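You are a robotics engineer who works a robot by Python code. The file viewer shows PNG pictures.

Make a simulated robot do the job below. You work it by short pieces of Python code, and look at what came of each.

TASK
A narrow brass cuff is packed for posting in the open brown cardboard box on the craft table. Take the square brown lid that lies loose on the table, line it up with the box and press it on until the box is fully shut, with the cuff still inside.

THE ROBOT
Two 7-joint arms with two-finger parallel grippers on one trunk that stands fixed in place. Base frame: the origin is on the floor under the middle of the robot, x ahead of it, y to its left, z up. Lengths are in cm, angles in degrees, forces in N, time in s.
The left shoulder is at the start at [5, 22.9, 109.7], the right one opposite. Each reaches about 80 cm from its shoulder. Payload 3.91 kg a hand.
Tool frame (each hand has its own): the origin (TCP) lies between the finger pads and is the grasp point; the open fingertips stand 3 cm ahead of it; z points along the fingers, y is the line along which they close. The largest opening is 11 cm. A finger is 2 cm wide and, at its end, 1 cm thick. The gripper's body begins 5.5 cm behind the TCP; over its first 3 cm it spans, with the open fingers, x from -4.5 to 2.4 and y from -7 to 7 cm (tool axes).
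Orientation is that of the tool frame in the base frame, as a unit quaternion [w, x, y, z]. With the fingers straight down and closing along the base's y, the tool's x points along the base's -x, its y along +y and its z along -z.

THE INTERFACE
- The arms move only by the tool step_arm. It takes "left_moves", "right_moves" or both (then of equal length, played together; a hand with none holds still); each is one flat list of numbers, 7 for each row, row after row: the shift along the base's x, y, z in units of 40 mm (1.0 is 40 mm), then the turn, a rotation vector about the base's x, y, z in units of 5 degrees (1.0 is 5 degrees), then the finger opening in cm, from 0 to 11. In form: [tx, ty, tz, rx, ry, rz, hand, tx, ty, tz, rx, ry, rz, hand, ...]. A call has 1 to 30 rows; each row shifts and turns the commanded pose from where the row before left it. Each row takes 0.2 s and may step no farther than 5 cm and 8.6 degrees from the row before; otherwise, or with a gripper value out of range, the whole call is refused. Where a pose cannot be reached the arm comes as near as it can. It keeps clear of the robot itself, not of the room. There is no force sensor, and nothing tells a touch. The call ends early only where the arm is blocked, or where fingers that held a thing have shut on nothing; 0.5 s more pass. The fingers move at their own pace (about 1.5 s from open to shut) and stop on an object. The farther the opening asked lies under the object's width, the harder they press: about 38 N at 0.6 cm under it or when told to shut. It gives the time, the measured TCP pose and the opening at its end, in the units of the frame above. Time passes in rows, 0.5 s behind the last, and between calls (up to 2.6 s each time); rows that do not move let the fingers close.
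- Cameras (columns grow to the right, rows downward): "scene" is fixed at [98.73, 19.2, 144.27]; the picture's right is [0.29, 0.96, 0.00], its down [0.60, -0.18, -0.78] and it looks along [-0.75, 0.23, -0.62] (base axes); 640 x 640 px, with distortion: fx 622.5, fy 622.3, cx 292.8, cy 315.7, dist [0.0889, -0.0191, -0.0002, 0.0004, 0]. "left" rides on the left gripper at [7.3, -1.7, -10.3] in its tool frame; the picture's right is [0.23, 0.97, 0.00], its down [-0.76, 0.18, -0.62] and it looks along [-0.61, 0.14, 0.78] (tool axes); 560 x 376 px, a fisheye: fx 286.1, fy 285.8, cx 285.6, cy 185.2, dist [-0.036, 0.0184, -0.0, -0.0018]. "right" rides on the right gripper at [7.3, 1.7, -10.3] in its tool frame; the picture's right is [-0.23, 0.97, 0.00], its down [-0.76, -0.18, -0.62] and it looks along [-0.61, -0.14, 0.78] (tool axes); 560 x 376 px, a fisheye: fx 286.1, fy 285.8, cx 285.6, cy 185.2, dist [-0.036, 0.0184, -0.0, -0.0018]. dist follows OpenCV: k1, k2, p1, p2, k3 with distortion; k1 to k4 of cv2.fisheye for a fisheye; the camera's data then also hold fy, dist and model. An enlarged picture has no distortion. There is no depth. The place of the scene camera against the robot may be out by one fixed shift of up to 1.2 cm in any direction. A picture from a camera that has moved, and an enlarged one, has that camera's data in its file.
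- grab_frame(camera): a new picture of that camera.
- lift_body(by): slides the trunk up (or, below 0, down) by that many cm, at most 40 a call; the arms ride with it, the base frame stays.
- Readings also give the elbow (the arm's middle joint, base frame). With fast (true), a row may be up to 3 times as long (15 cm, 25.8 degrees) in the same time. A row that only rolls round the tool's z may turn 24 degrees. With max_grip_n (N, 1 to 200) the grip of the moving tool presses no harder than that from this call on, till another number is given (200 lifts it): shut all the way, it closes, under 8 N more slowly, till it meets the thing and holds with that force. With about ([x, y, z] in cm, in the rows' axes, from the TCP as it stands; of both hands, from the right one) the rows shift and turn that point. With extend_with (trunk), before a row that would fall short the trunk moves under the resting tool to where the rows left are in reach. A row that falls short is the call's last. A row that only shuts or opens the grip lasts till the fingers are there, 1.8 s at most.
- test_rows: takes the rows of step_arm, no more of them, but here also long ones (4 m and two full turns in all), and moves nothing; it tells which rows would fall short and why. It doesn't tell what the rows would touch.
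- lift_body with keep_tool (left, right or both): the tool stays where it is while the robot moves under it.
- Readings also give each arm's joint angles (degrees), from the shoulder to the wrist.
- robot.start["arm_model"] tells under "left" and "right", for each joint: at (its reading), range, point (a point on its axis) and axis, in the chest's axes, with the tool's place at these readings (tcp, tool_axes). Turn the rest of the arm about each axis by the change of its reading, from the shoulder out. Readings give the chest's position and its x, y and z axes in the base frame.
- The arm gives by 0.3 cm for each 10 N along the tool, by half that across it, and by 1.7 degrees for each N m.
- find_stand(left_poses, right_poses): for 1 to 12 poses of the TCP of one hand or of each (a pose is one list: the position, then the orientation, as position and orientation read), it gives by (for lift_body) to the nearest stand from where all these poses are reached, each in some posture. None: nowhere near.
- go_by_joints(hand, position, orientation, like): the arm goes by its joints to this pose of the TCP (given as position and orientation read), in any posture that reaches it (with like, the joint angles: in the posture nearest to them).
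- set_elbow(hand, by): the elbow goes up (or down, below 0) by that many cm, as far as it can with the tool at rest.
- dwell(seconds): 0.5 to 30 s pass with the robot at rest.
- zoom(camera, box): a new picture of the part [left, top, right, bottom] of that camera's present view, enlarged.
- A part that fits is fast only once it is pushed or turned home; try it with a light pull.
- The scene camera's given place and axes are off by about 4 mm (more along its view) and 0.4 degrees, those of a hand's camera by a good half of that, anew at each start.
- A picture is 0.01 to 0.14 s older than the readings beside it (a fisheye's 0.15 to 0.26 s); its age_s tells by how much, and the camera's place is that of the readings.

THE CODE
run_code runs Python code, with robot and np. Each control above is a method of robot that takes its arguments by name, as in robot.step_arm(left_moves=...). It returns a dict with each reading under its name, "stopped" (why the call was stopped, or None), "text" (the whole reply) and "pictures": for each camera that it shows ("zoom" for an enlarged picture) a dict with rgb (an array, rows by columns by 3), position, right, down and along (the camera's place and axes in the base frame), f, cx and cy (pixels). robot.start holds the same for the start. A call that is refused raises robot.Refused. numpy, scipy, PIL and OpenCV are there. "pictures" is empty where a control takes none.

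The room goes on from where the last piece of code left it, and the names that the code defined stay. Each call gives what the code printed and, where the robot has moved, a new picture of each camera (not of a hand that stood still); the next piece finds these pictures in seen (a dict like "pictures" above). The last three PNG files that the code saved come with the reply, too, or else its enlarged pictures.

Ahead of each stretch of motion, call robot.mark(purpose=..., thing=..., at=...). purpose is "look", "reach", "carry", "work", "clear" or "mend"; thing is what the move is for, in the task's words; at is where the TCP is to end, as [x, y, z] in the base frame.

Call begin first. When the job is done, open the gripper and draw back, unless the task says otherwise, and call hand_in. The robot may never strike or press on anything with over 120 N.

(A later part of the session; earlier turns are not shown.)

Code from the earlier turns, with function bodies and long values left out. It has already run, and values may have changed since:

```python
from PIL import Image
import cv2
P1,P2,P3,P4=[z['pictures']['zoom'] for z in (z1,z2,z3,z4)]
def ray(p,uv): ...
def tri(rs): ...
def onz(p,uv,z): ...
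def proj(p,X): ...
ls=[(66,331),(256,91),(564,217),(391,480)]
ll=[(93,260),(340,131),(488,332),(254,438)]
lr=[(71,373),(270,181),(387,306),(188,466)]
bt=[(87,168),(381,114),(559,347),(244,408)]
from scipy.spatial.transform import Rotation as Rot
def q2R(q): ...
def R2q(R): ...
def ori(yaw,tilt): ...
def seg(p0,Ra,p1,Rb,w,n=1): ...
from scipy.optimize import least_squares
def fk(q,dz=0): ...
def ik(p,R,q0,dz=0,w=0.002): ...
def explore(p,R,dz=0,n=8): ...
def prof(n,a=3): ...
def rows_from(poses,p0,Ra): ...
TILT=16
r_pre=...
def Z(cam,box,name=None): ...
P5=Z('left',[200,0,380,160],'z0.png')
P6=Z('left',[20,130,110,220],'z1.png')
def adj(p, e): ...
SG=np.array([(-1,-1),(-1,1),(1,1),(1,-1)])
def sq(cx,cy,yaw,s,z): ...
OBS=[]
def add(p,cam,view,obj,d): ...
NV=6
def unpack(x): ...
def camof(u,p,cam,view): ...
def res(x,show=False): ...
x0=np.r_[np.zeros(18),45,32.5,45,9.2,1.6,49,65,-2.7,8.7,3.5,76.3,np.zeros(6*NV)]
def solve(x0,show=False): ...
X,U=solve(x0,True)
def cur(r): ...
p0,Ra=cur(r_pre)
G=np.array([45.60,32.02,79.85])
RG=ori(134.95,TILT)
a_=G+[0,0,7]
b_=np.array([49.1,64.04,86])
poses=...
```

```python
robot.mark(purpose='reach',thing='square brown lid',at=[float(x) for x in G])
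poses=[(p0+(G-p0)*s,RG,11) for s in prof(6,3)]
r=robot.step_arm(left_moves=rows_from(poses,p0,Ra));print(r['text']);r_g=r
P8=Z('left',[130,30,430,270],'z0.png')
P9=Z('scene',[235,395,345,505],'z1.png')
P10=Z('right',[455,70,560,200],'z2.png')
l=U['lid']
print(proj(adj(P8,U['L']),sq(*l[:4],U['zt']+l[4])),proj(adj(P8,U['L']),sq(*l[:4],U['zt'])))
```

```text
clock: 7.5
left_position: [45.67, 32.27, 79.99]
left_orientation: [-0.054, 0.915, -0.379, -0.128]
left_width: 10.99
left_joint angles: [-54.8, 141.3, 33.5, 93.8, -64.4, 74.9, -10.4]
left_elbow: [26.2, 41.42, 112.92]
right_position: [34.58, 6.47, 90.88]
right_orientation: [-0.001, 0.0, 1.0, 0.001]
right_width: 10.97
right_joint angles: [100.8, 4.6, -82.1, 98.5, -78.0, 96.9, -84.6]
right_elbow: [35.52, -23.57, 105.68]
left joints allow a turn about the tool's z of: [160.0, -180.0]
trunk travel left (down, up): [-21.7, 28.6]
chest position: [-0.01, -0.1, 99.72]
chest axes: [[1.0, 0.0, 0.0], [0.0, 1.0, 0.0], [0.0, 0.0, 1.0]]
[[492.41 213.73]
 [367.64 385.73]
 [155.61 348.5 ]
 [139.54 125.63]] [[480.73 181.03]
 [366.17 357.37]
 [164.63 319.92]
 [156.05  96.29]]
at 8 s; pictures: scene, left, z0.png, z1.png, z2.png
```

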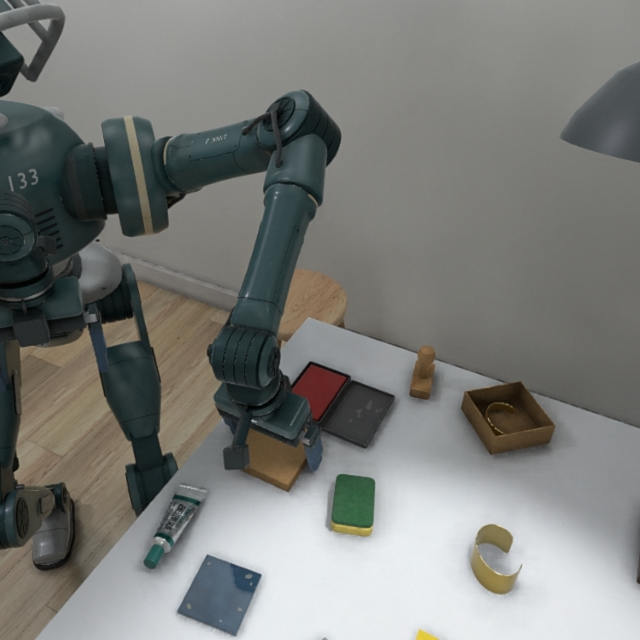

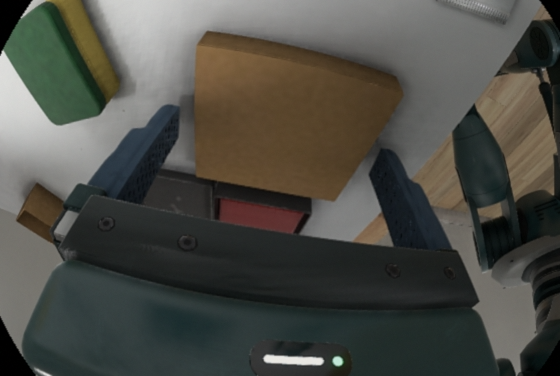

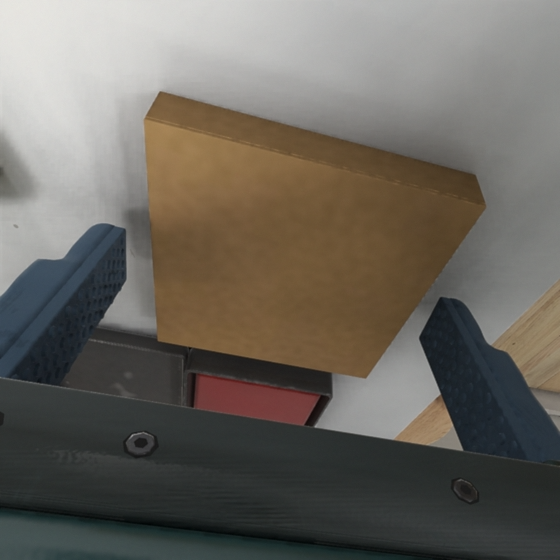

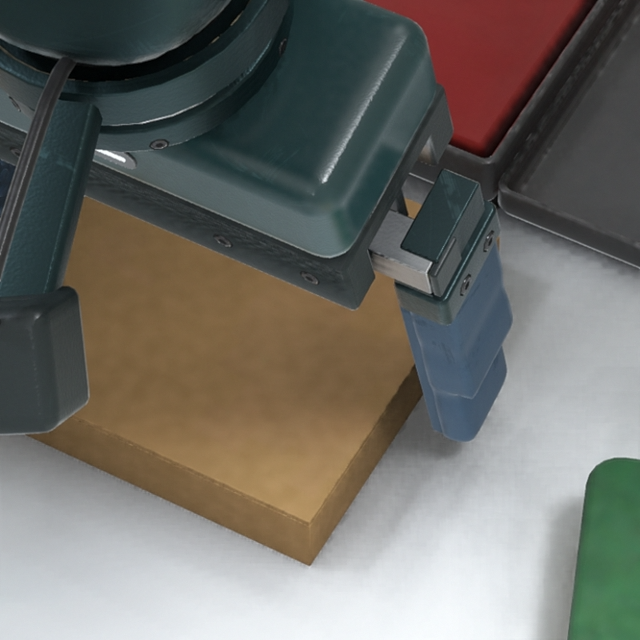

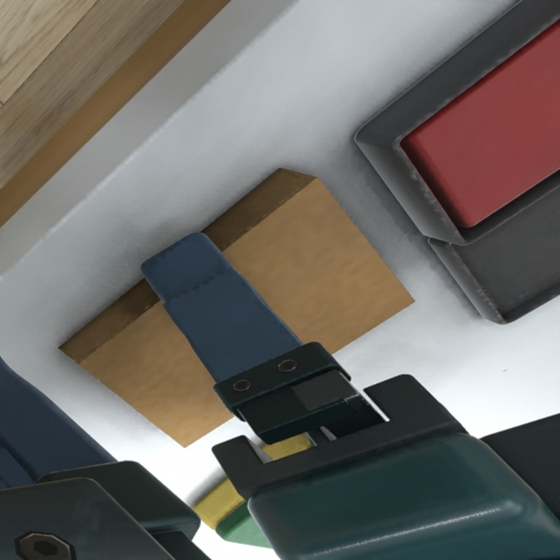

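```python
add(P8,'L',2,'lt',{0:(486,207),1:(366,378),2:(158,341),3:(144,119)});add(P8,'L',2,'lb',{0:(475,175),3:(161,91)})
VS=[.11,.11,.11,.08,.08,.08]
EXTRA=[]
def res(x,show=False):
    u=unpack(x);l=u['lid'];b=u['box'];zt=u['zt']
    O=dict(lt=sq(*l[:4],zt+l[4]),lb=sq(*l[:4],zt),bt=sq(*b[:4],zt+b[4]),bb=sq(*b[:4],zt))
    r=[]
    for p,cam,view,obj,i,uv in OBS:
        e=proj(camof(u,p,cam,view),O[obj][i])[0]-uv;r+=list(e/0.8)
        if show:print(cam,view,obj,i,e)
    r+=list(u['S']/[.7,.7,.8,.3,.3,.3])+list(u['L']/[.15,.15,.2,.2,.2,.2])+list(u['R']/[.2,.2,.25,.2,.2,.2])+list((u['V']/VS).ravel())
    for f in EXTRA:r+=list(f(u))
    return np.array(r)
X,U=solve(X);print(U['V'][:3])
pg,Rg=cur(r_g)
F=np.array([[1,-5.5,3],[-1,-5.5,3],[1,5.5,3],[-1,5.5,3]])
print(proj(P8,pg+Rg.apply(F)),proj(adj(P8,U['L']),pg+Rg.apply(F)))
M=np.array([P8['right'],P8['down'],P8['along']]).T
print('true tcp',pg+M@U['V'][2][:3],'tips',pg+M@U['V'][2][:3]+Rg.apply(F))
```

```text
S [ 0.07  0.97  0.22  0.66 -0.29 -0.24] +- [0.22 0.21 0.36 0.11 0.14 0.1 ]
L [0.11 0.07 0.02 0.04 0.2  0.08] +- [0.09 0.13 0.13 0.1  0.11 0.11]
R [-0.26  0.05  0.08 -0.12 -0.23  0.12] +- [0.14 0.14 0.15 0.15 0.15 0.14]
lid [45.15 32.57 44.95  9.24  1.56] +- [0.09 0.08 0.13 0.04 0.02]
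box [49.23 65.04 -2.54  8.7   3.55] +- [0.12 0.18 0.15 0.04 0.02]
zt 76.06624288589808 +- 0.182636476979539
cost 45.5535281703454
[[ 0.07  0.02 -0.    0.    0.02 -0.  ]
 [-0.   -0.13  0.16  0.01 -0.01  0.06]
 [-0.01  0.15 -0.15 -0.01  0.02 -0.05]]
[[128.92 225.75]
 [129.51 279.42]
 [442.21 292.98]
 [419.5  336.53]] [[123.44 223.73]
 [124.39 277.74]
 [437.66 291.13]
 [415.25 334.85]]
true tcp [45.7  32.24 80.2 ] tips [[49.69 36.04 77.05]
 [48.33 37.4  77.6 ]
 [41.91 28.26 77.03]
 [40.55 29.62 77.58]]
at 8 s; pictures: none, as the robot has not moved
```

```python
pt=pg+M@U['V'][2][:3]
def draw(p,polys,name,cols=None,up=1):
    im=cv2.resize(p['rgb'],None,fx=up,fy=up,interpolation=cv2.INTER_CUBIC).copy()
    for k,P in enumerate(polys):
        uv=(proj(p,P)+.5)*up-.5
        cv2.polylines(im,[np.round(uv*16).astype(np.int32)],True,(cols or [(0,255,0),(255,0,0),(0,255,255),(255,255,0)])[k%4],1,cv2.LINE_AA,4)
    Image.fromarray(im).save(name)
l=U['lid']
tips=[pt+Rg.apply([[1,s*5.5,3],[-1,s*5.5,3],[-1,s*6.5,3],[1,s*6.5,3]]) for s in (-1,1)]
polys=[sq(*l[:4],U['zt']+l[4]),sq(*l[:4],U['zt'])]+tips
draw(adj(P9,U['S']),polys,'z0.png');draw(adj(P10,U['R']),polys,'z1.png');draw(camof(U,P8,'L',2),polys,'z2.png')
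```

```text
at 8 s; pictures: z0.png, z1.png, z2.png
```

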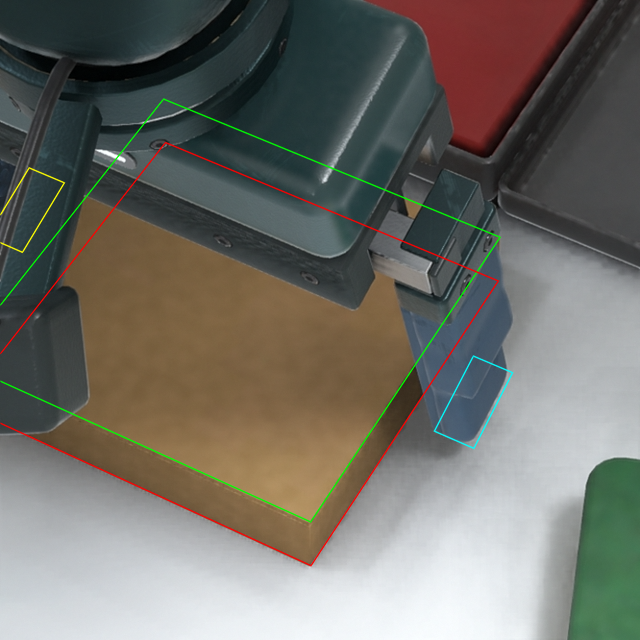

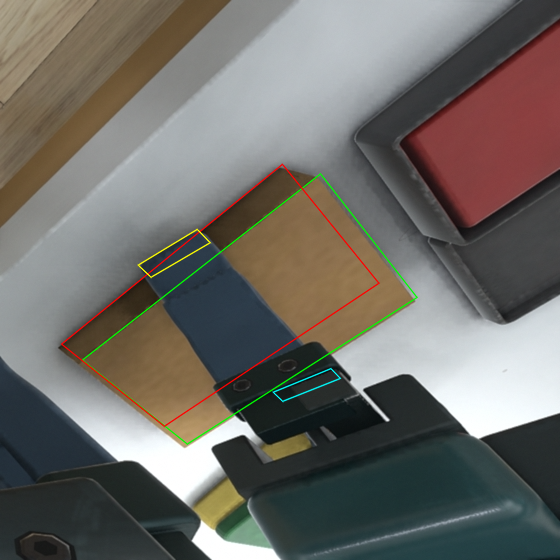

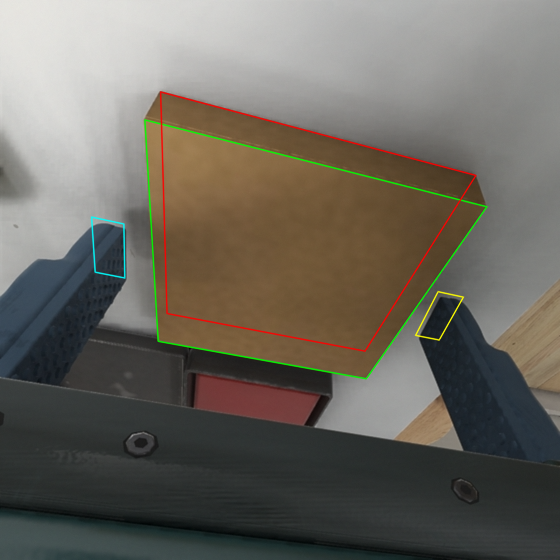

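```python
def mv(d=(0,0,0),rv=(0,0,0),w=0,fr=(1,)):
    rows=[];prev=0
    for s in fr:
        rows+=[float(x) for x in list(np.array(d)*(s-prev)/4)+list(np.array(rv)*(s-prev)/5)+[w]];prev=s
    return rows
robot.mark(purpose='reach',thing='square brown lid',at=[45.56,32.16,79.3])
r=robot.step_arm(left_moves=mv((-0.14,-0.08,-0.78),w=10.4,fr=(.6,1))+mv(w=8.2)+mv(w=8.2)*2,max_grip_n=22);print(r['text']);r_c=r
P11=Z('left',[170,20,420,230],'z0.png')
P12=Z('scene',[235,395,345,505],'z1.png')
P13=Z('right',[455,70,560,200],'z2.png')
```

```text
clock: 9.5
left_position: [45.43, 32.1, 79.14]
left_orientation: [-0.053, 0.915, -0.379, -0.128]
left_width: 9.22
left_joint angles: [-55.4, 141.3, 33.2, 94.2, -64.7, 73.8, -10.0]
left_elbow: [26.15, 41.3, 112.49]
right_position: [34.58, 6.47, 90.88]
right_orientation: [-0.001, 0.0, 1.0, 0.002]
right_width: 10.97
right_joint angles: [100.8, 4.6, -82.1, 98.5, -78.0, 96.9, -84.6]
right_elbow: [35.52, -23.57, 105.68]
left joints allow a turn about the tool's z of: [160.0, -180.0]
trunk travel left (down, up): [-21.7, 28.6]
chest position: [-0.01, -0.1, 99.72]
chest axes: [[1.0, 0.0, 0.0], [0.0, 1.0, 0.0], [0.0, 0.0, 1.0]]
at 10 s; pictures: scene, left, z0.png, z1.png, z2.png
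```

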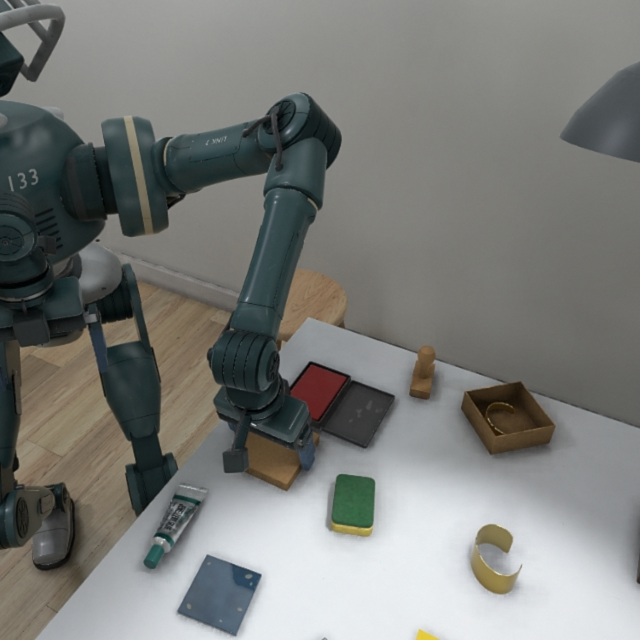

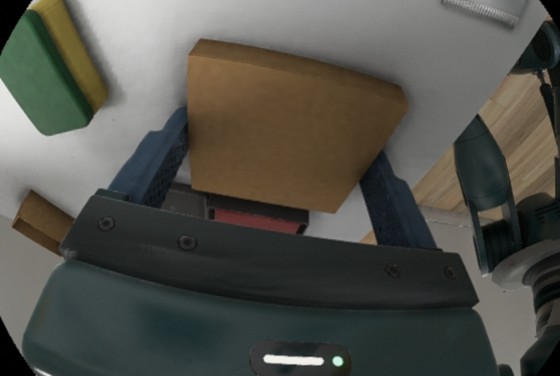

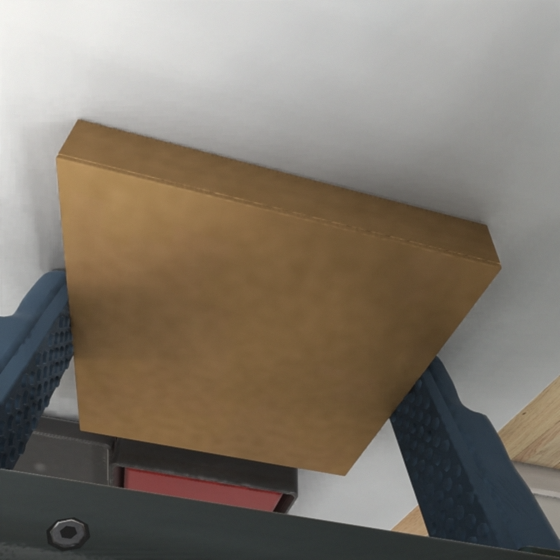

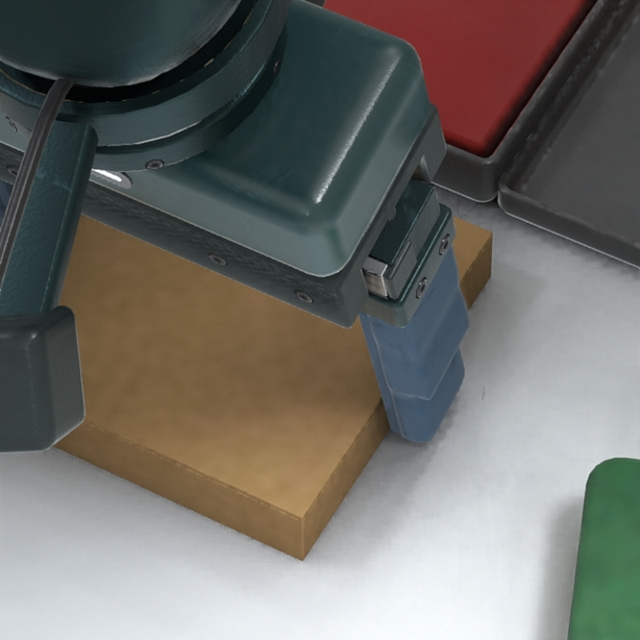

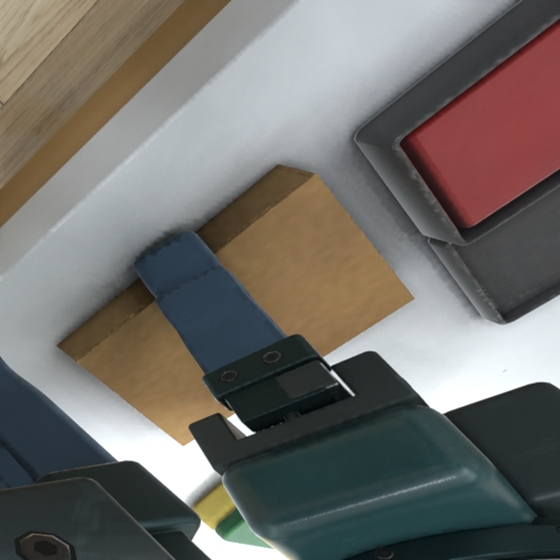

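```python
p0,Ra=cur(r_c)
H=np.array([49.2,64.46,84.65]);RH=ori(87.46,TILT)
c1=p0+[0,0,12];c2=H+[3.5,-5,9]
ts=np.linspace(0,1,400)[:,None]
Bz=(1-ts)**3*p0+3*(1-ts)**2*ts*c1+3*(1-ts)*ts**2*c2+ts**3*H
sl=np.r_[0,np.cumsum(np.linalg.norm(np.diff(Bz,axis=0),axis=1))];sl/=sl[-1]
poses=[]
for s in prof(20,5):
    p=np.array([np.interp(s,sl,Bz[:,k]) for k in range(3)])
    u=np.clip((s-0.08)/0.8,0,1);u=u*u*(3-2*u)
    poses.append((p,Rot.from_euler('z',(87.46-134.95)*u,degrees=True)*Ra,8.2))
print(np.array([p for p,_,_ in poses]))
rows=rows_from(poses,p0,Ra)
t=robot.test_rows(left_moves=rows);print(t['text'])
if 'every row' in t['text']:
    robot.mark(purpose='carry',thing='square brown lid',at=[float(x) for x in H])
    r=robot.step_arm(left_moves=rows);print(r['text']);r_h=r
    P14=Z('left',[170,0,420,230],'z0.png')
    P15=Z('scene',[452,345,572,465],'z1.png')
```

```text
[[45.43 32.12 79.63]
 [45.47 32.24 80.62]
 [45.58 32.68 82.03]
 [45.83 33.65 83.73]
 [46.24 35.33 85.49]
 [46.72 37.33 86.88]
 [47.21 39.5  87.95]
 [47.71 41.78 88.77]
 [48.19 44.13 89.38]
 [48.65 46.53 89.79]
 [49.08 48.95 90.01]
 [49.46 51.4  90.05]
 [49.78 53.85 89.89]
 [50.02 56.28 89.51]
 [50.14 58.67 88.87]
 [50.1  60.94 87.89]
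 [49.9  62.59 86.82]
 [49.61 63.64 85.81]
 [49.35 64.22 85.05]
 [49.2  64.46 84.65]]
every row is in reach
clock: 13.9
left_position: [49.34, 64.33, 84.63]
left_orientation: [0.1, -0.682, 0.717, 0.098]
left_width: 9.22
left_joint angles: [-59.5, 123.8, 33.0, 49.3, -72.7, 73.8, -107.6]
left_elbow: [21.6, 47.99, 107.33]
right_position: [34.58, 6.47, 90.88]
right_orientation: [-0.001, 0.0, 1.0, 0.001]
right_width: 10.97
right_joint angles: [100.8, 4.6, -82.1, 98.5, -78.0, 96.9, -84.6]
right_elbow: [35.52, -23.57, 105.68]
left joints allow a turn about the tool's z of: [60.0, -280.0]
trunk travel left (down, up): [-21.7, 28.6]
chest position: [-0.01, -0.09, 99.72]
chest axes: [[1.0, 0.0, 0.0], [0.0, 1.0, -0.0001], [0.0, 0.0001, 1.0]]
at 14 s; pictures: scene, left, z0.png, z1.png
```

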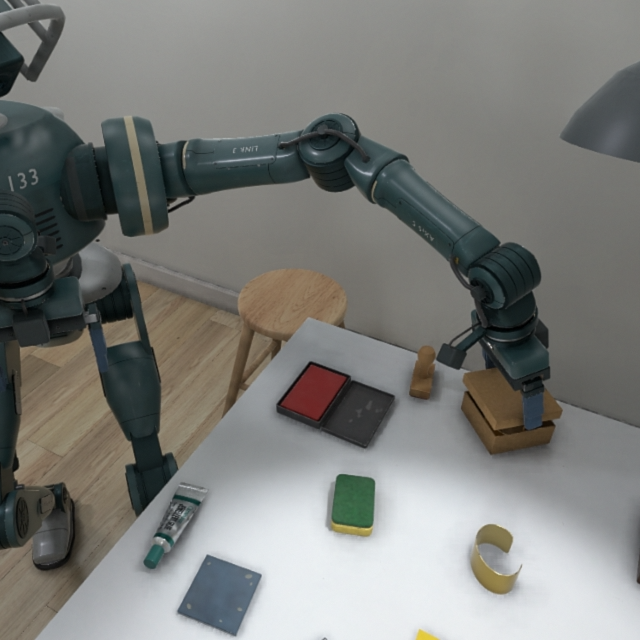

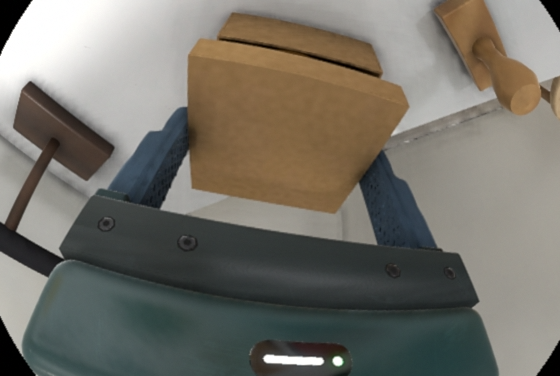

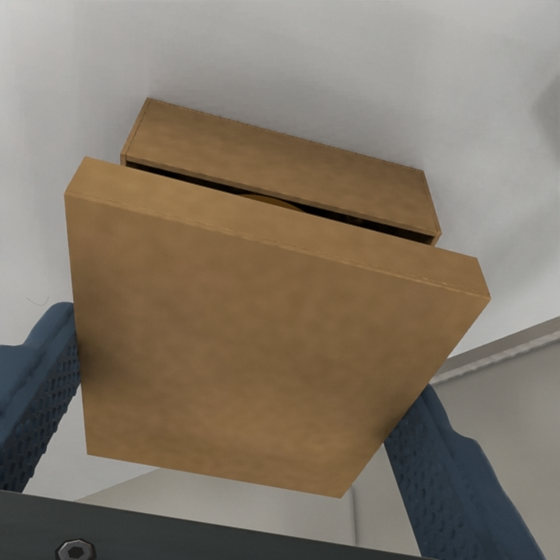

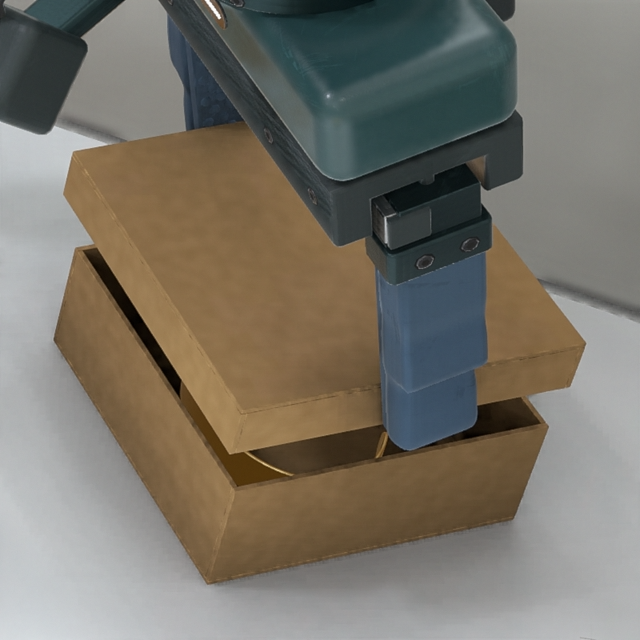

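```python
add(P14,'L',3,'bt',{3:(120,154),0:(441,233)});add(P14,'L',3,'bb',{3:(148,97),0:(423,170)})
HO=[(P14,'L',3,{3:(65,194),0:(490,297),1:(341,498),2:(87,454),7:(84,156),4:(477,258)}),
    (P15,'S',None,{0:(73,152),3:(242,412),2:(586,344),4:(63,194),7:(229,454),6:(569,387)})]
def lidpts(h,s,ht):
    P=np.vstack([sq(0,0,0,s,ht),sq(0,0,0,s,0)])
    return (Rot.from_rotvec([h[3],h[4],0],degrees=True)*Rot.from_euler('z',h[5],degrees=True)).apply(P)+h[:3]
def boxpts(u):
    b=u['box'];return np.vstack([sq(*b[:4],u['zt']+b[4]),sq(*b[:4],u['zt'])])
def res2(x,show=False):
    r=list(res(x[:-6]));u=unpack(x[:-6]);P=lidpts(x[-6:],*u['lid'][3:5])
    for p,cam,view,d in HO:
        for i,uv in d.items():
            e=proj(camof(u,p,cam,view),P[i])[0]-uv;r+=list(e/0.8)
            if show:print(cam,i,e)
    return np.array(r)
s=least_squares(res2,np.r_[X,49.2,65,81.4,0,0,-2.5]);res2(s.x,True)
X=s.x[:-6];U=unpack(X);h=s.x[-6:]
np.set_printoptions(precision=3,suppress=True)
print(U,h,s.cost)
print('offset lid-box',h[:2]-U['box'][:2],'gap',h[2]-U['zt']-U['box'][4],'yaw',h[5]-U['box'][2])
LP=lidpts(h,*U['lid'][3:5]);BP=boxpts(U)
polys=[LP[:4],LP[4:],BP[:4],BP[4:]]
draw(camof(U,P14,'L',3),polys,'z0.png',up=2);draw(camof(U,P15,'S',None),polys,'z1.png',up=2)
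```

```text
L 3 [-0.97 -1.43]
L 0 [0.59 0.54]
L 1 [ 0.06 -0.59]
L 2 [ 0.73 -0.5 ]
L 7 [1.01 0.17]
L 4 [-0.57 -0.87]
S 0 [ 0.17 -0.58]
S 3 [ 0.07 -0.91]
S 2 [ 0.27 -0.18]
S 4 [ 0.41 -0.05]
S 7 [0.46 0.19]
S 6 [ 0.89 -0.15]
{'S': array([ 0.273,  0.78 , -0.15 ,  0.55 , -0.389, -0.255]), 'L': array([ 0.075, -0.011, -0.04 , -0.05 ,  0.217,  0.076]), 'R': array([-0.314,  0.079,  0.043, -0.139, -0.223,  0.101]), 'lid': array([45.197, 32.597, 44.98 ,  9.276,  1.561]), 'box': array([49.275, 65.199, -2.435,  8.733,  3.575]), 'zt': np.float64(76.00251750272129), 'V': array([[ 0.098,  0.024, -0.019,  0.006,  0.039, -0.014],
       [-0.018, -0.108,  0.169,  0.028, -0.005,  0.05 ],
       [-0.025,  0.155, -0.126, -0.003,  0.024, -0.054],
       [-0.015, -0.076, -0.036, -0.039, -0.024,  0.031],
       [ 0.   , -0.   , -0.   ,  0.   ,  0.   ,  0.   ],
       [ 0.   ,  0.   ,  0.   ,  0.   ,  0.   ,  0.   ]])} [49.368 64.784 81.527  0.365  0.449 -2.915] 61.273426172561216
offset lid-box [ 0.093 -0.415] gap 1.9502242173505802 yaw -0.4801845181671185
at 14 s; pictures: z0.png, z1.png
```

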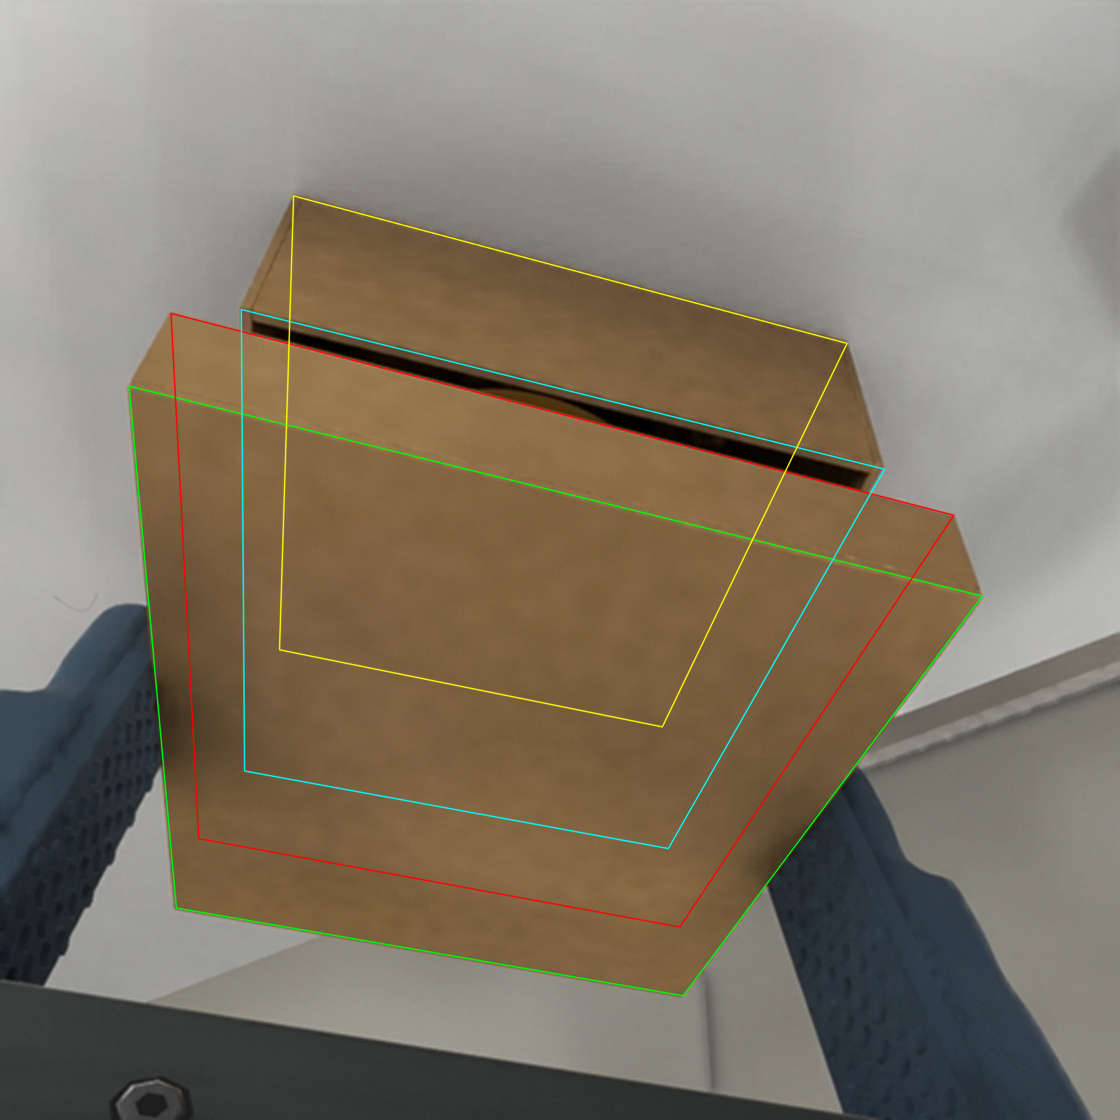

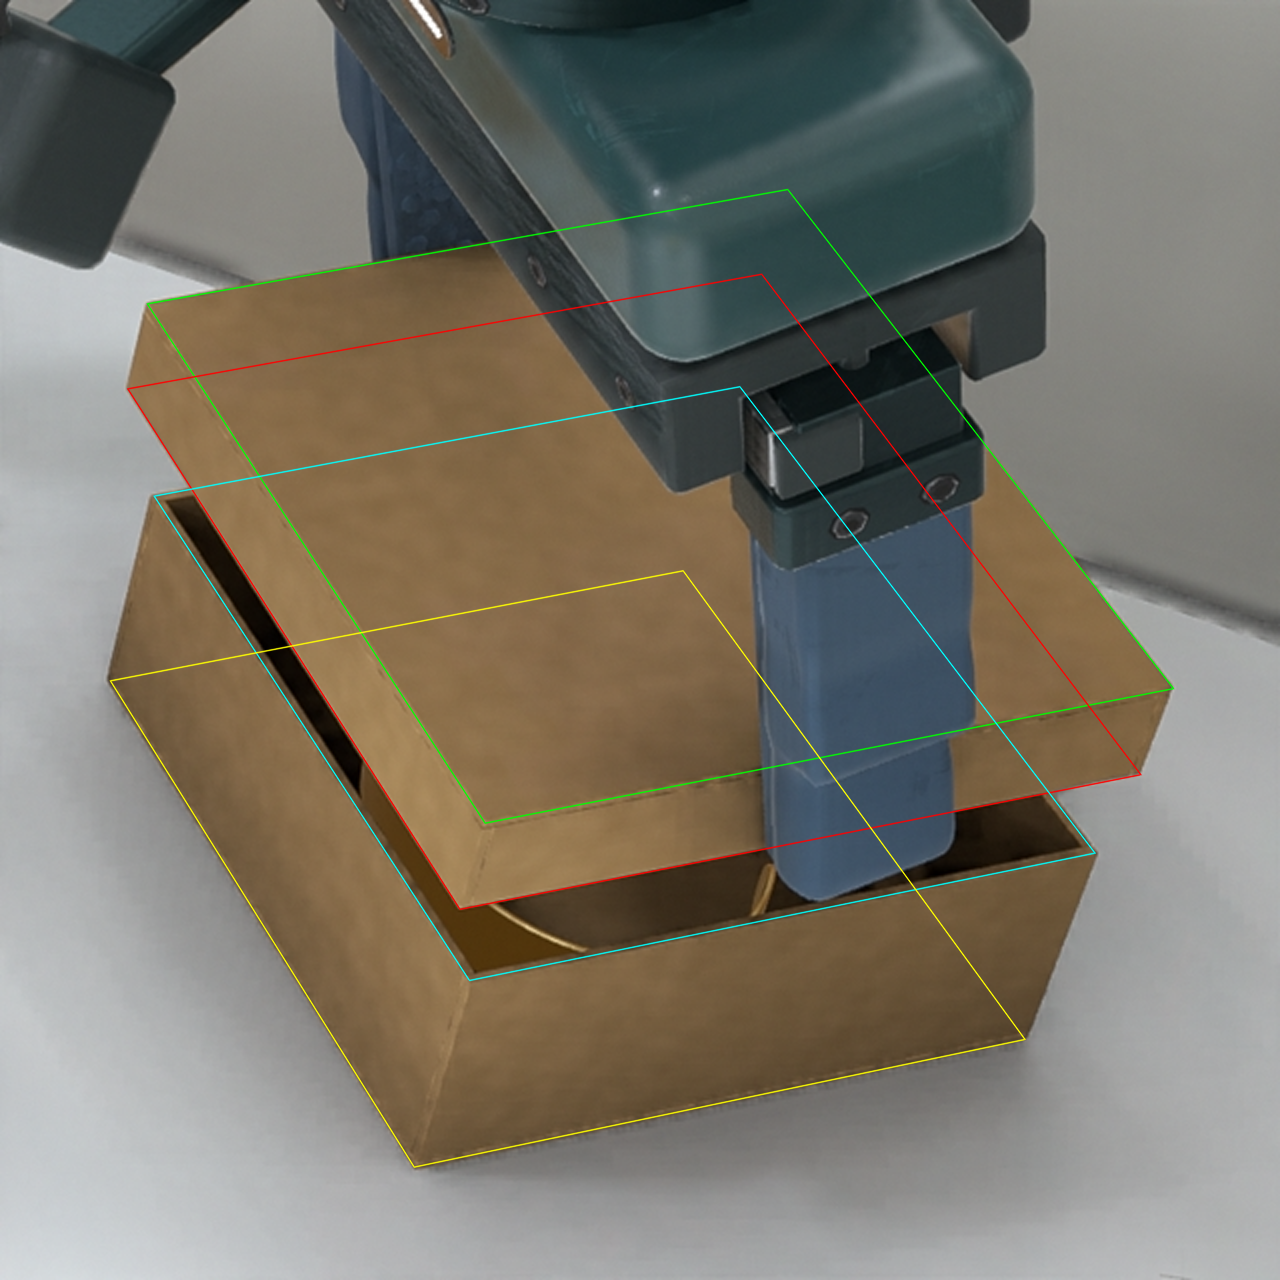

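```python
ph,Rh=cur(r_h)
d=np.array([-0.114,0.435,-1.65])
robot.mark(purpose='carry',thing='square brown lid',at=[float(x) for x in ph+d])
r=robot.step_arm(left_moves=mv(d,(-0.33,-0.4,0.48),8.2,prof(4,2)));print(r['text']);r_h2=r
P16=Z('left',[170,0,420,230],'z0.png')
P17=Z('scene',[452,345,572,465],'z1.png')
```

```text
clock: 15.0
left_position: [49.17, 64.72, 83.1]
left_orientation: [0.099, -0.686, 0.715, 0.093]
left_width: 9.22
left_joint angles: [-61.8, 123.4, 33.2, 48.4, -71.5, 72.0, -108.0]
left_elbow: [21.38, 48.28, 107.11]
right_position: [34.57, 6.47, 90.88]
right_orientation: [-0.001, 0.0, 1.0, 0.002]
right_width: 10.97
right_joint angles: [100.8, 4.6, -82.1, 98.5, -78.0, 96.9, -84.6]
right_elbow: [35.52, -23.57, 105.68]
left joints allow a turn about the tool's z of: [60.0, -290.0]
trunk travel left (down, up): [-21.7, 28.6]
chest position: [-0.01, -0.1, 99.72]
chest axes: [[1.0, 0.0, 0.0001], [0.0, 1.0, 0.0], [-0.0001, 0.0, 1.0]]
at 15 s; pictures: scene, left, z0.png, z1.png
```

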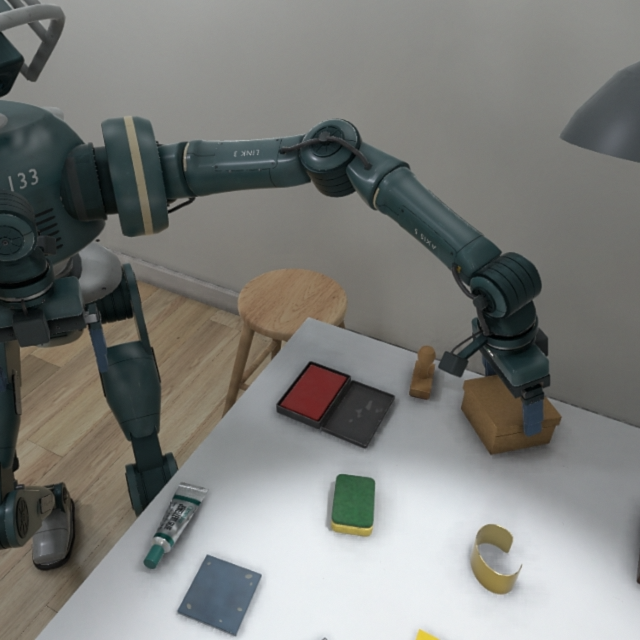

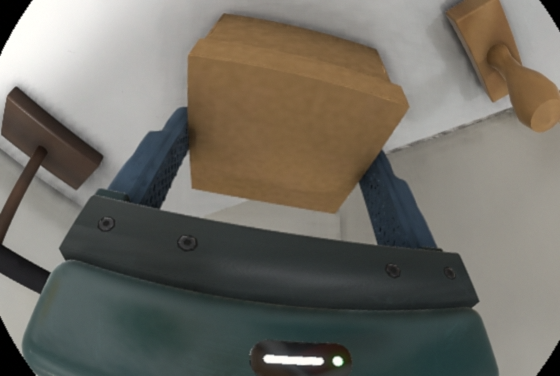

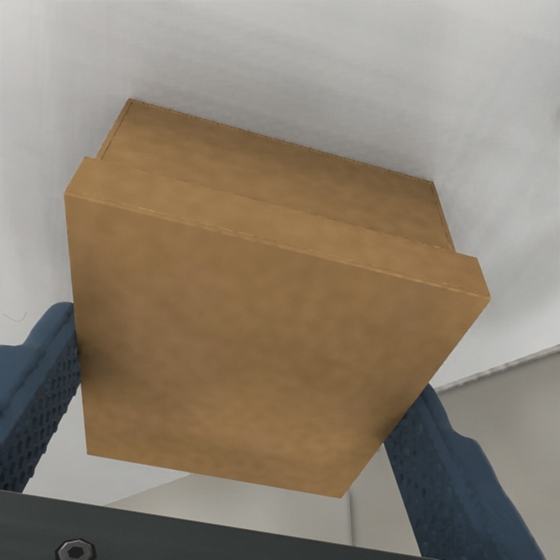

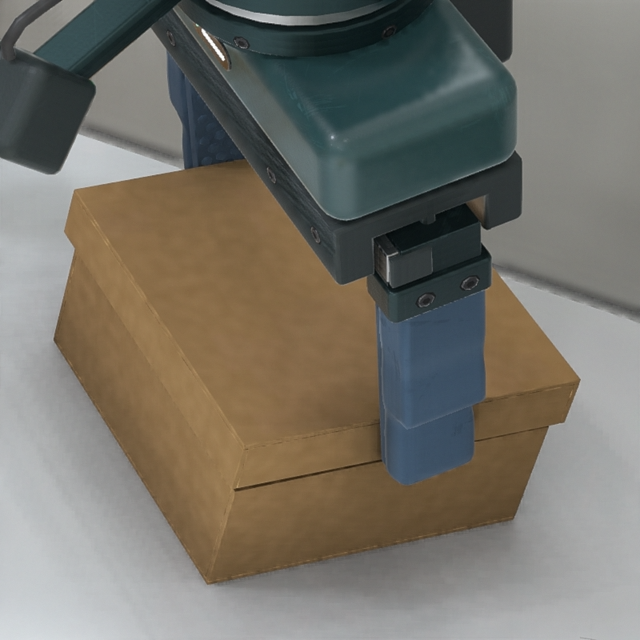

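```python
add(P16,'L',4,'bb',{3:(129,98),0:(433,181)})
HO=[(P16,'L',4,{3:(65,194),0:(490,297),1:(341,498),2:(87,454),7:(84,156),4:(477,258)}),
    (P17,'S',None,{0:(75,190),3:(245,445),2:(580,380),4:(64,232),6:(564,423)})]
s=least_squares(res2,np.r_[X,49.2,65,80,0,0,-2.5]);res2(s.x,True)
X=s.x[:-6];U=unpack(X);h2=s.x[-6:]
print(U,h2,s.cost)
print('offset lid-box',h2[:2]-U['box'][:2],'gap',h2[2]-U['zt']-U['box'][4],'yaw',h2[5]-U['box'][2])
LP=lidpts(h2,*U['lid'][3:5]);BP=boxpts(U)
polys=[LP[:4],LP[4:],BP[:4],BP[4:]]
draw(camof(U,P16,'L',4),polys,'z0.png',up=2);draw(camof(U,P17,'S',None),polys,'z1.png',up=2)
```

```text
L 3 [-1.    -0.996]
L 0 [0.994 0.83 ]
L 1 [-0.083 -1.114]
L 2 [ 0.542 -0.562]
L 7 [0.849 0.112]
L 4 [-0.294 -0.907]
S 0 [ 0.199 -0.201]
S 3 [-0.    -0.059]
S 2 [ 0.785 -0.31 ]
S 4 [ 1.072 -0.022]
S 6 [ 0.319 -0.636]
{'S': array([ 0.146,  0.855, -0.089,  0.592, -0.321, -0.281]), 'L': array([ 0.101,  0.012, -0.033, -0.011,  0.181,  0.071]), 'R': array([-0.312,  0.076,  0.054, -0.139, -0.226,  0.103]), 'lid': array([45.194, 32.582, 44.975,  9.27 ,  1.563]), 'box': array([49.267, 65.169, -2.416,  8.732,  3.59 ]), 'zt': np.float64(76.00814889711714), 'V': array([[ 0.09 ,  0.031, -0.013, -0.   ,  0.039, -0.014],
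       [-0.02 , -0.121,  0.168,  0.019,  0.011,  0.032],
       [-0.028,  0.144, -0.132, -0.005,  0.026, -0.057],
       [-0.019, -0.037, -0.104,  0.004, -0.031,  0.006],
       [ 0.031, -0.01 ,  0.071, -0.019, -0.017,  0.045],
       [-0.   , -0.   , -0.   , -0.   ,  0.   ,  0.   ]])} [49.124 65.27  79.789 -0.422 -0.165 -2.516] 62.99011185698093
offset lid-box [-0.143  0.101] gap 0.19146450171513996 yaw -0.09967686676939413
at 15 s; pictures: z0.png, z1.png
```

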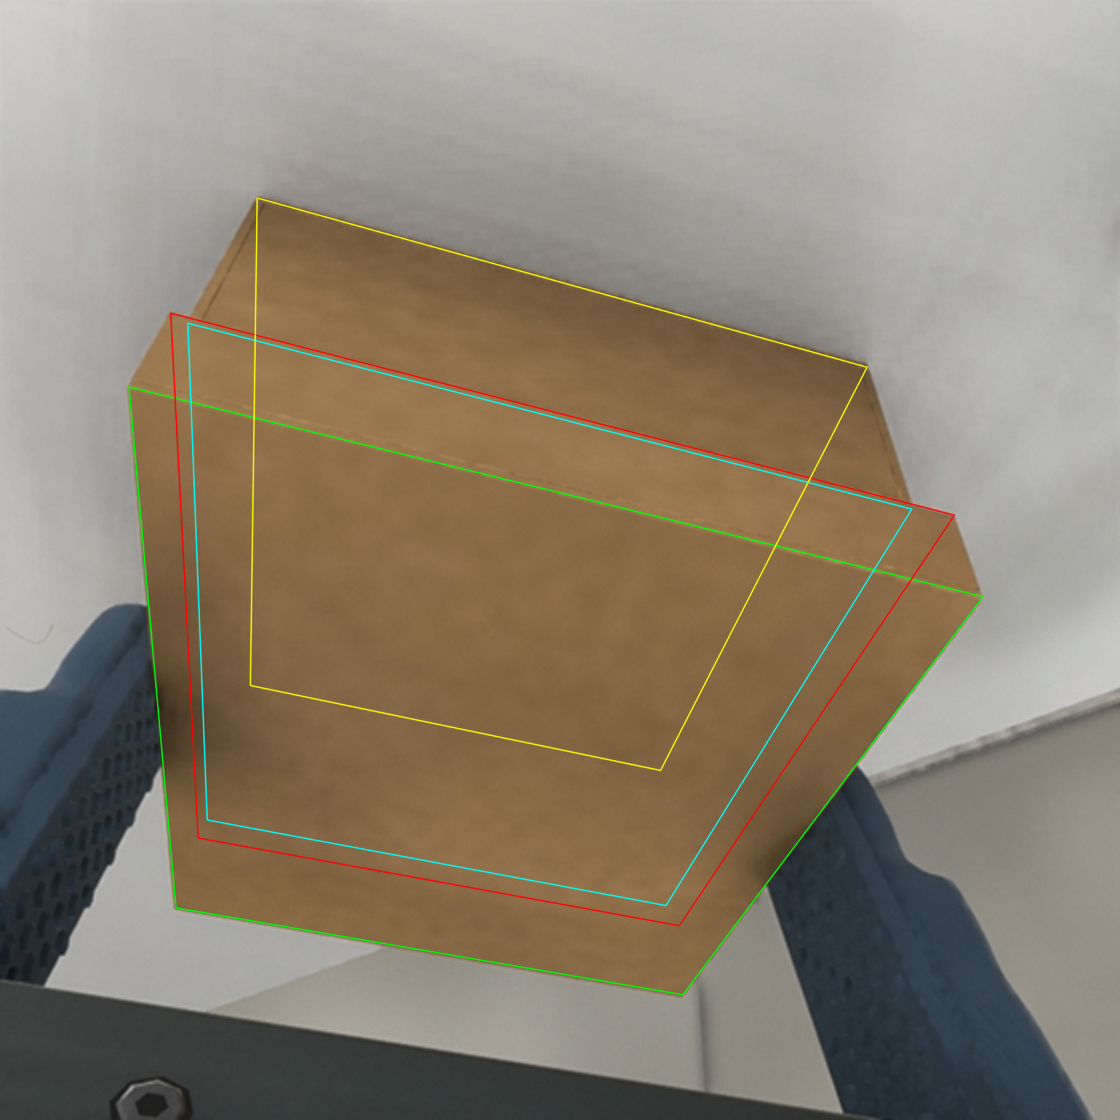

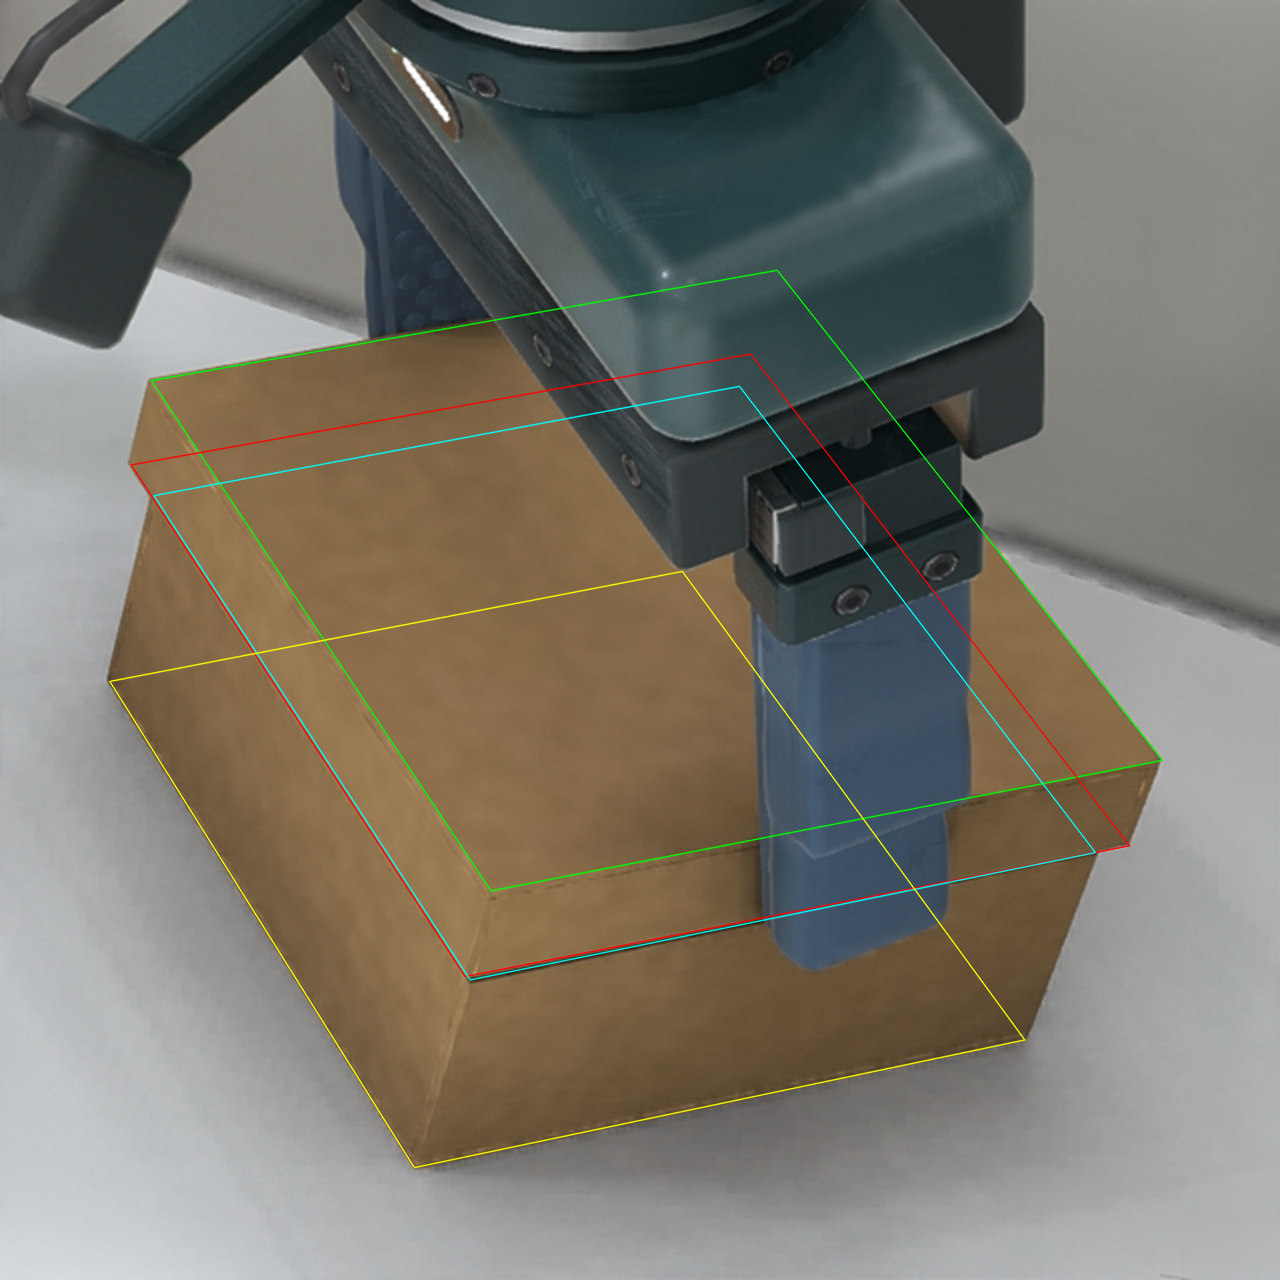

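```python
ph,Rh=cur(r_h2)
d=np.array([0.14,-0.11,-0.03])
robot.mark(purpose='carry',thing='square brown lid',at=[float(x) for x in ph+d])
r=robot.step_arm(left_moves=mv(d,(0.2,0.05,0.05),8.2));print(r['text']);r_h3=r
P18=Z('left',[170,0,420,230],'z0.png')
P19=Z('scene',[452,345,572,465],'z1.png')
def track(pa,pb,uv,w=14,sr=25):
    A=cv2.cvtColor(pa['rgb'],cv2.COLOR_RGB2LAB).astype(np.float32);B=cv2.cvtColor(pb['rgb'],cv2.COLOR_RGB2LAB).astype(np.float32)
    u,v=int(round(uv[0])),int(round(uv[1]))
    m=cv2.matchTemplate(B[v-w-sr:v+w+sr+1,u-w-sr:u+w+sr+1],A[v-w:v+w+1,u-w:u+w+1],cv2.TM_CCOEFF_NORMED)
    j,i=np.unravel_index(m.argmax(),m.shape)
    f=lambda a,b,c:0.5*(a-c)/(a-2*b+c)
    return np.array([uv[0]+i-sr+f(*m[j,i-1:i+2]),uv[1]+j-sr+f(*m[j-1:j+2,i])])
for uv in [(75,190),(245,445),(580,380),(64,232),(564,423),(54,340),(208,584),(513,519),(426,301),(470,283)]:print(uv,track(P17,P19,uv,10))
for uv in [(129,98),(433,181),(65,194),(490,297),(341,498),(87,454)]:print(uv,track(P16,P18,uv))
```

```text
clock: 15.7
left_position: [49.19, 64.54, 82.95]
left_orientation: [0.102, -0.687, 0.714, 0.094]
left_width: 9.22
left_joint angles: [-61.5, 123.4, 32.9, 49.2, -72.0, 71.5, -107.1]
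left_elbow: [21.65, 48.17, 106.74]
right_position: [34.58, 6.47, 90.87]
right_orientation: [-0.001, 0.0, 1.0, 0.001]
right_width: 10.97
right_joint angles: [100.8, 4.6, -82.1, 98.5, -78.0, 96.9, -84.6]
right_elbow: [35.52, -23.57, 105.68]
left joints allow a turn about the tool's z of: [60.0, -290.0]
trunk travel left (down, up): [-21.7, 28.6]
chest position: [-0.01, -0.1, 99.72]
chest axes: [[1.0, 0.0, 0.0], [0.0, 1.0, 0.0], [0.0, 0.0, 1.0]]
(75, 190) [ 74.764 195.755]
(245, 445) [244.958 451.061]
(580, 380) [580.277 385.049]
(64, 232) [ 63.955 237.857]
(564, 423) [564.452 428.191]
(54, 340) [ 53.986 339.987]
(208, 584) [207.991 584.008]
(513, 519) [512.953 518.968]
(426, 301) [425.602 306.835]
(470, 283) [469.576 288.586]
(129, 98) [131.406 103.262]
(433, 181) [435.878 186.274]
(65, 194) [ 64.981 193.997]
(490, 297) [489.996 297.028]
(341, 498) [341.102 497.981]
(87, 454) [ 87.005 453.99 ]
at 16 s; pictures: scene, z0.png, z1.png
```

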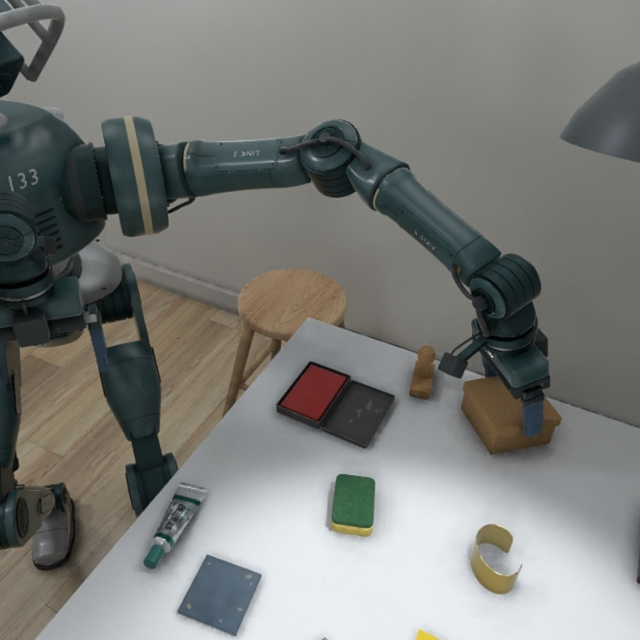

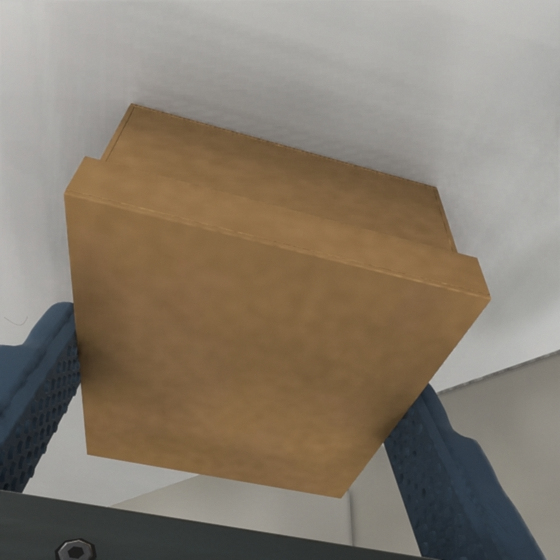

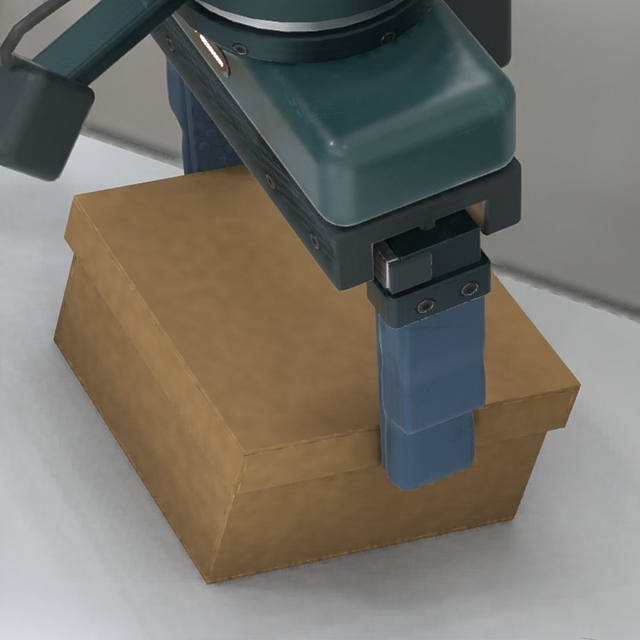

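```python
lidL=HO[0][3];lidS=dict(HO[1][3]);boxL={7:(129,98),4:(433,181)}
def relfit(PL,PS,lidL,lidS,boxL):
    BP=boxpts(U);cS=adj(PS,U['S']);cL0=adj(PL,U['L'])
    def f(x):
        LP=lidpts(x[:6],*U['lid'][3:5]);cL=adj(cL0,x[6:12]);r=[]
        for i,uv in lidL.items():r+=list(proj(cL,LP[i])[0]-uv)
        for i,uv in lidS.items():r+=list(proj(cS,LP[i])[0]-uv)
        for i,uv in boxL.items():r+=list(proj(cL,BP[i])[0]-uv)
        return np.r_[np.array(r)/.8,x[6:]/VS]
    s=least_squares(f,np.r_[h2,np.zeros(6)]);h=s.x[:6]
    print('offset',h[:2]-U['box'][:2],'gap',round(h[2]-U['zt']-U['box'][4],3),'tilt',h[3:5],'yaw',round(h[5]-U['box'][2],2),'cost',round(s.cost,1));return h
relfit(P16,P17,lidL,lidS,boxL)
lidS3={i:track(P17,P19,uv,10) for i,uv in lidS.items()};boxL3={i:track(P16,P18,uv) for i,uv in boxL.items()}
h3=relfit(P18,P19,lidL,lidS3,boxL3)
```

```text
offset [-0.143  0.101] gap 0.191 tilt [-0.422 -0.165] yaw -0.1 cost 12.2
offset [-0.034  0.043] gap 0.114 tilt [-0.097 -0.212] yaw -0.08 cost 14.1
at 16 s; pictures: none, as the robot has not moved
```

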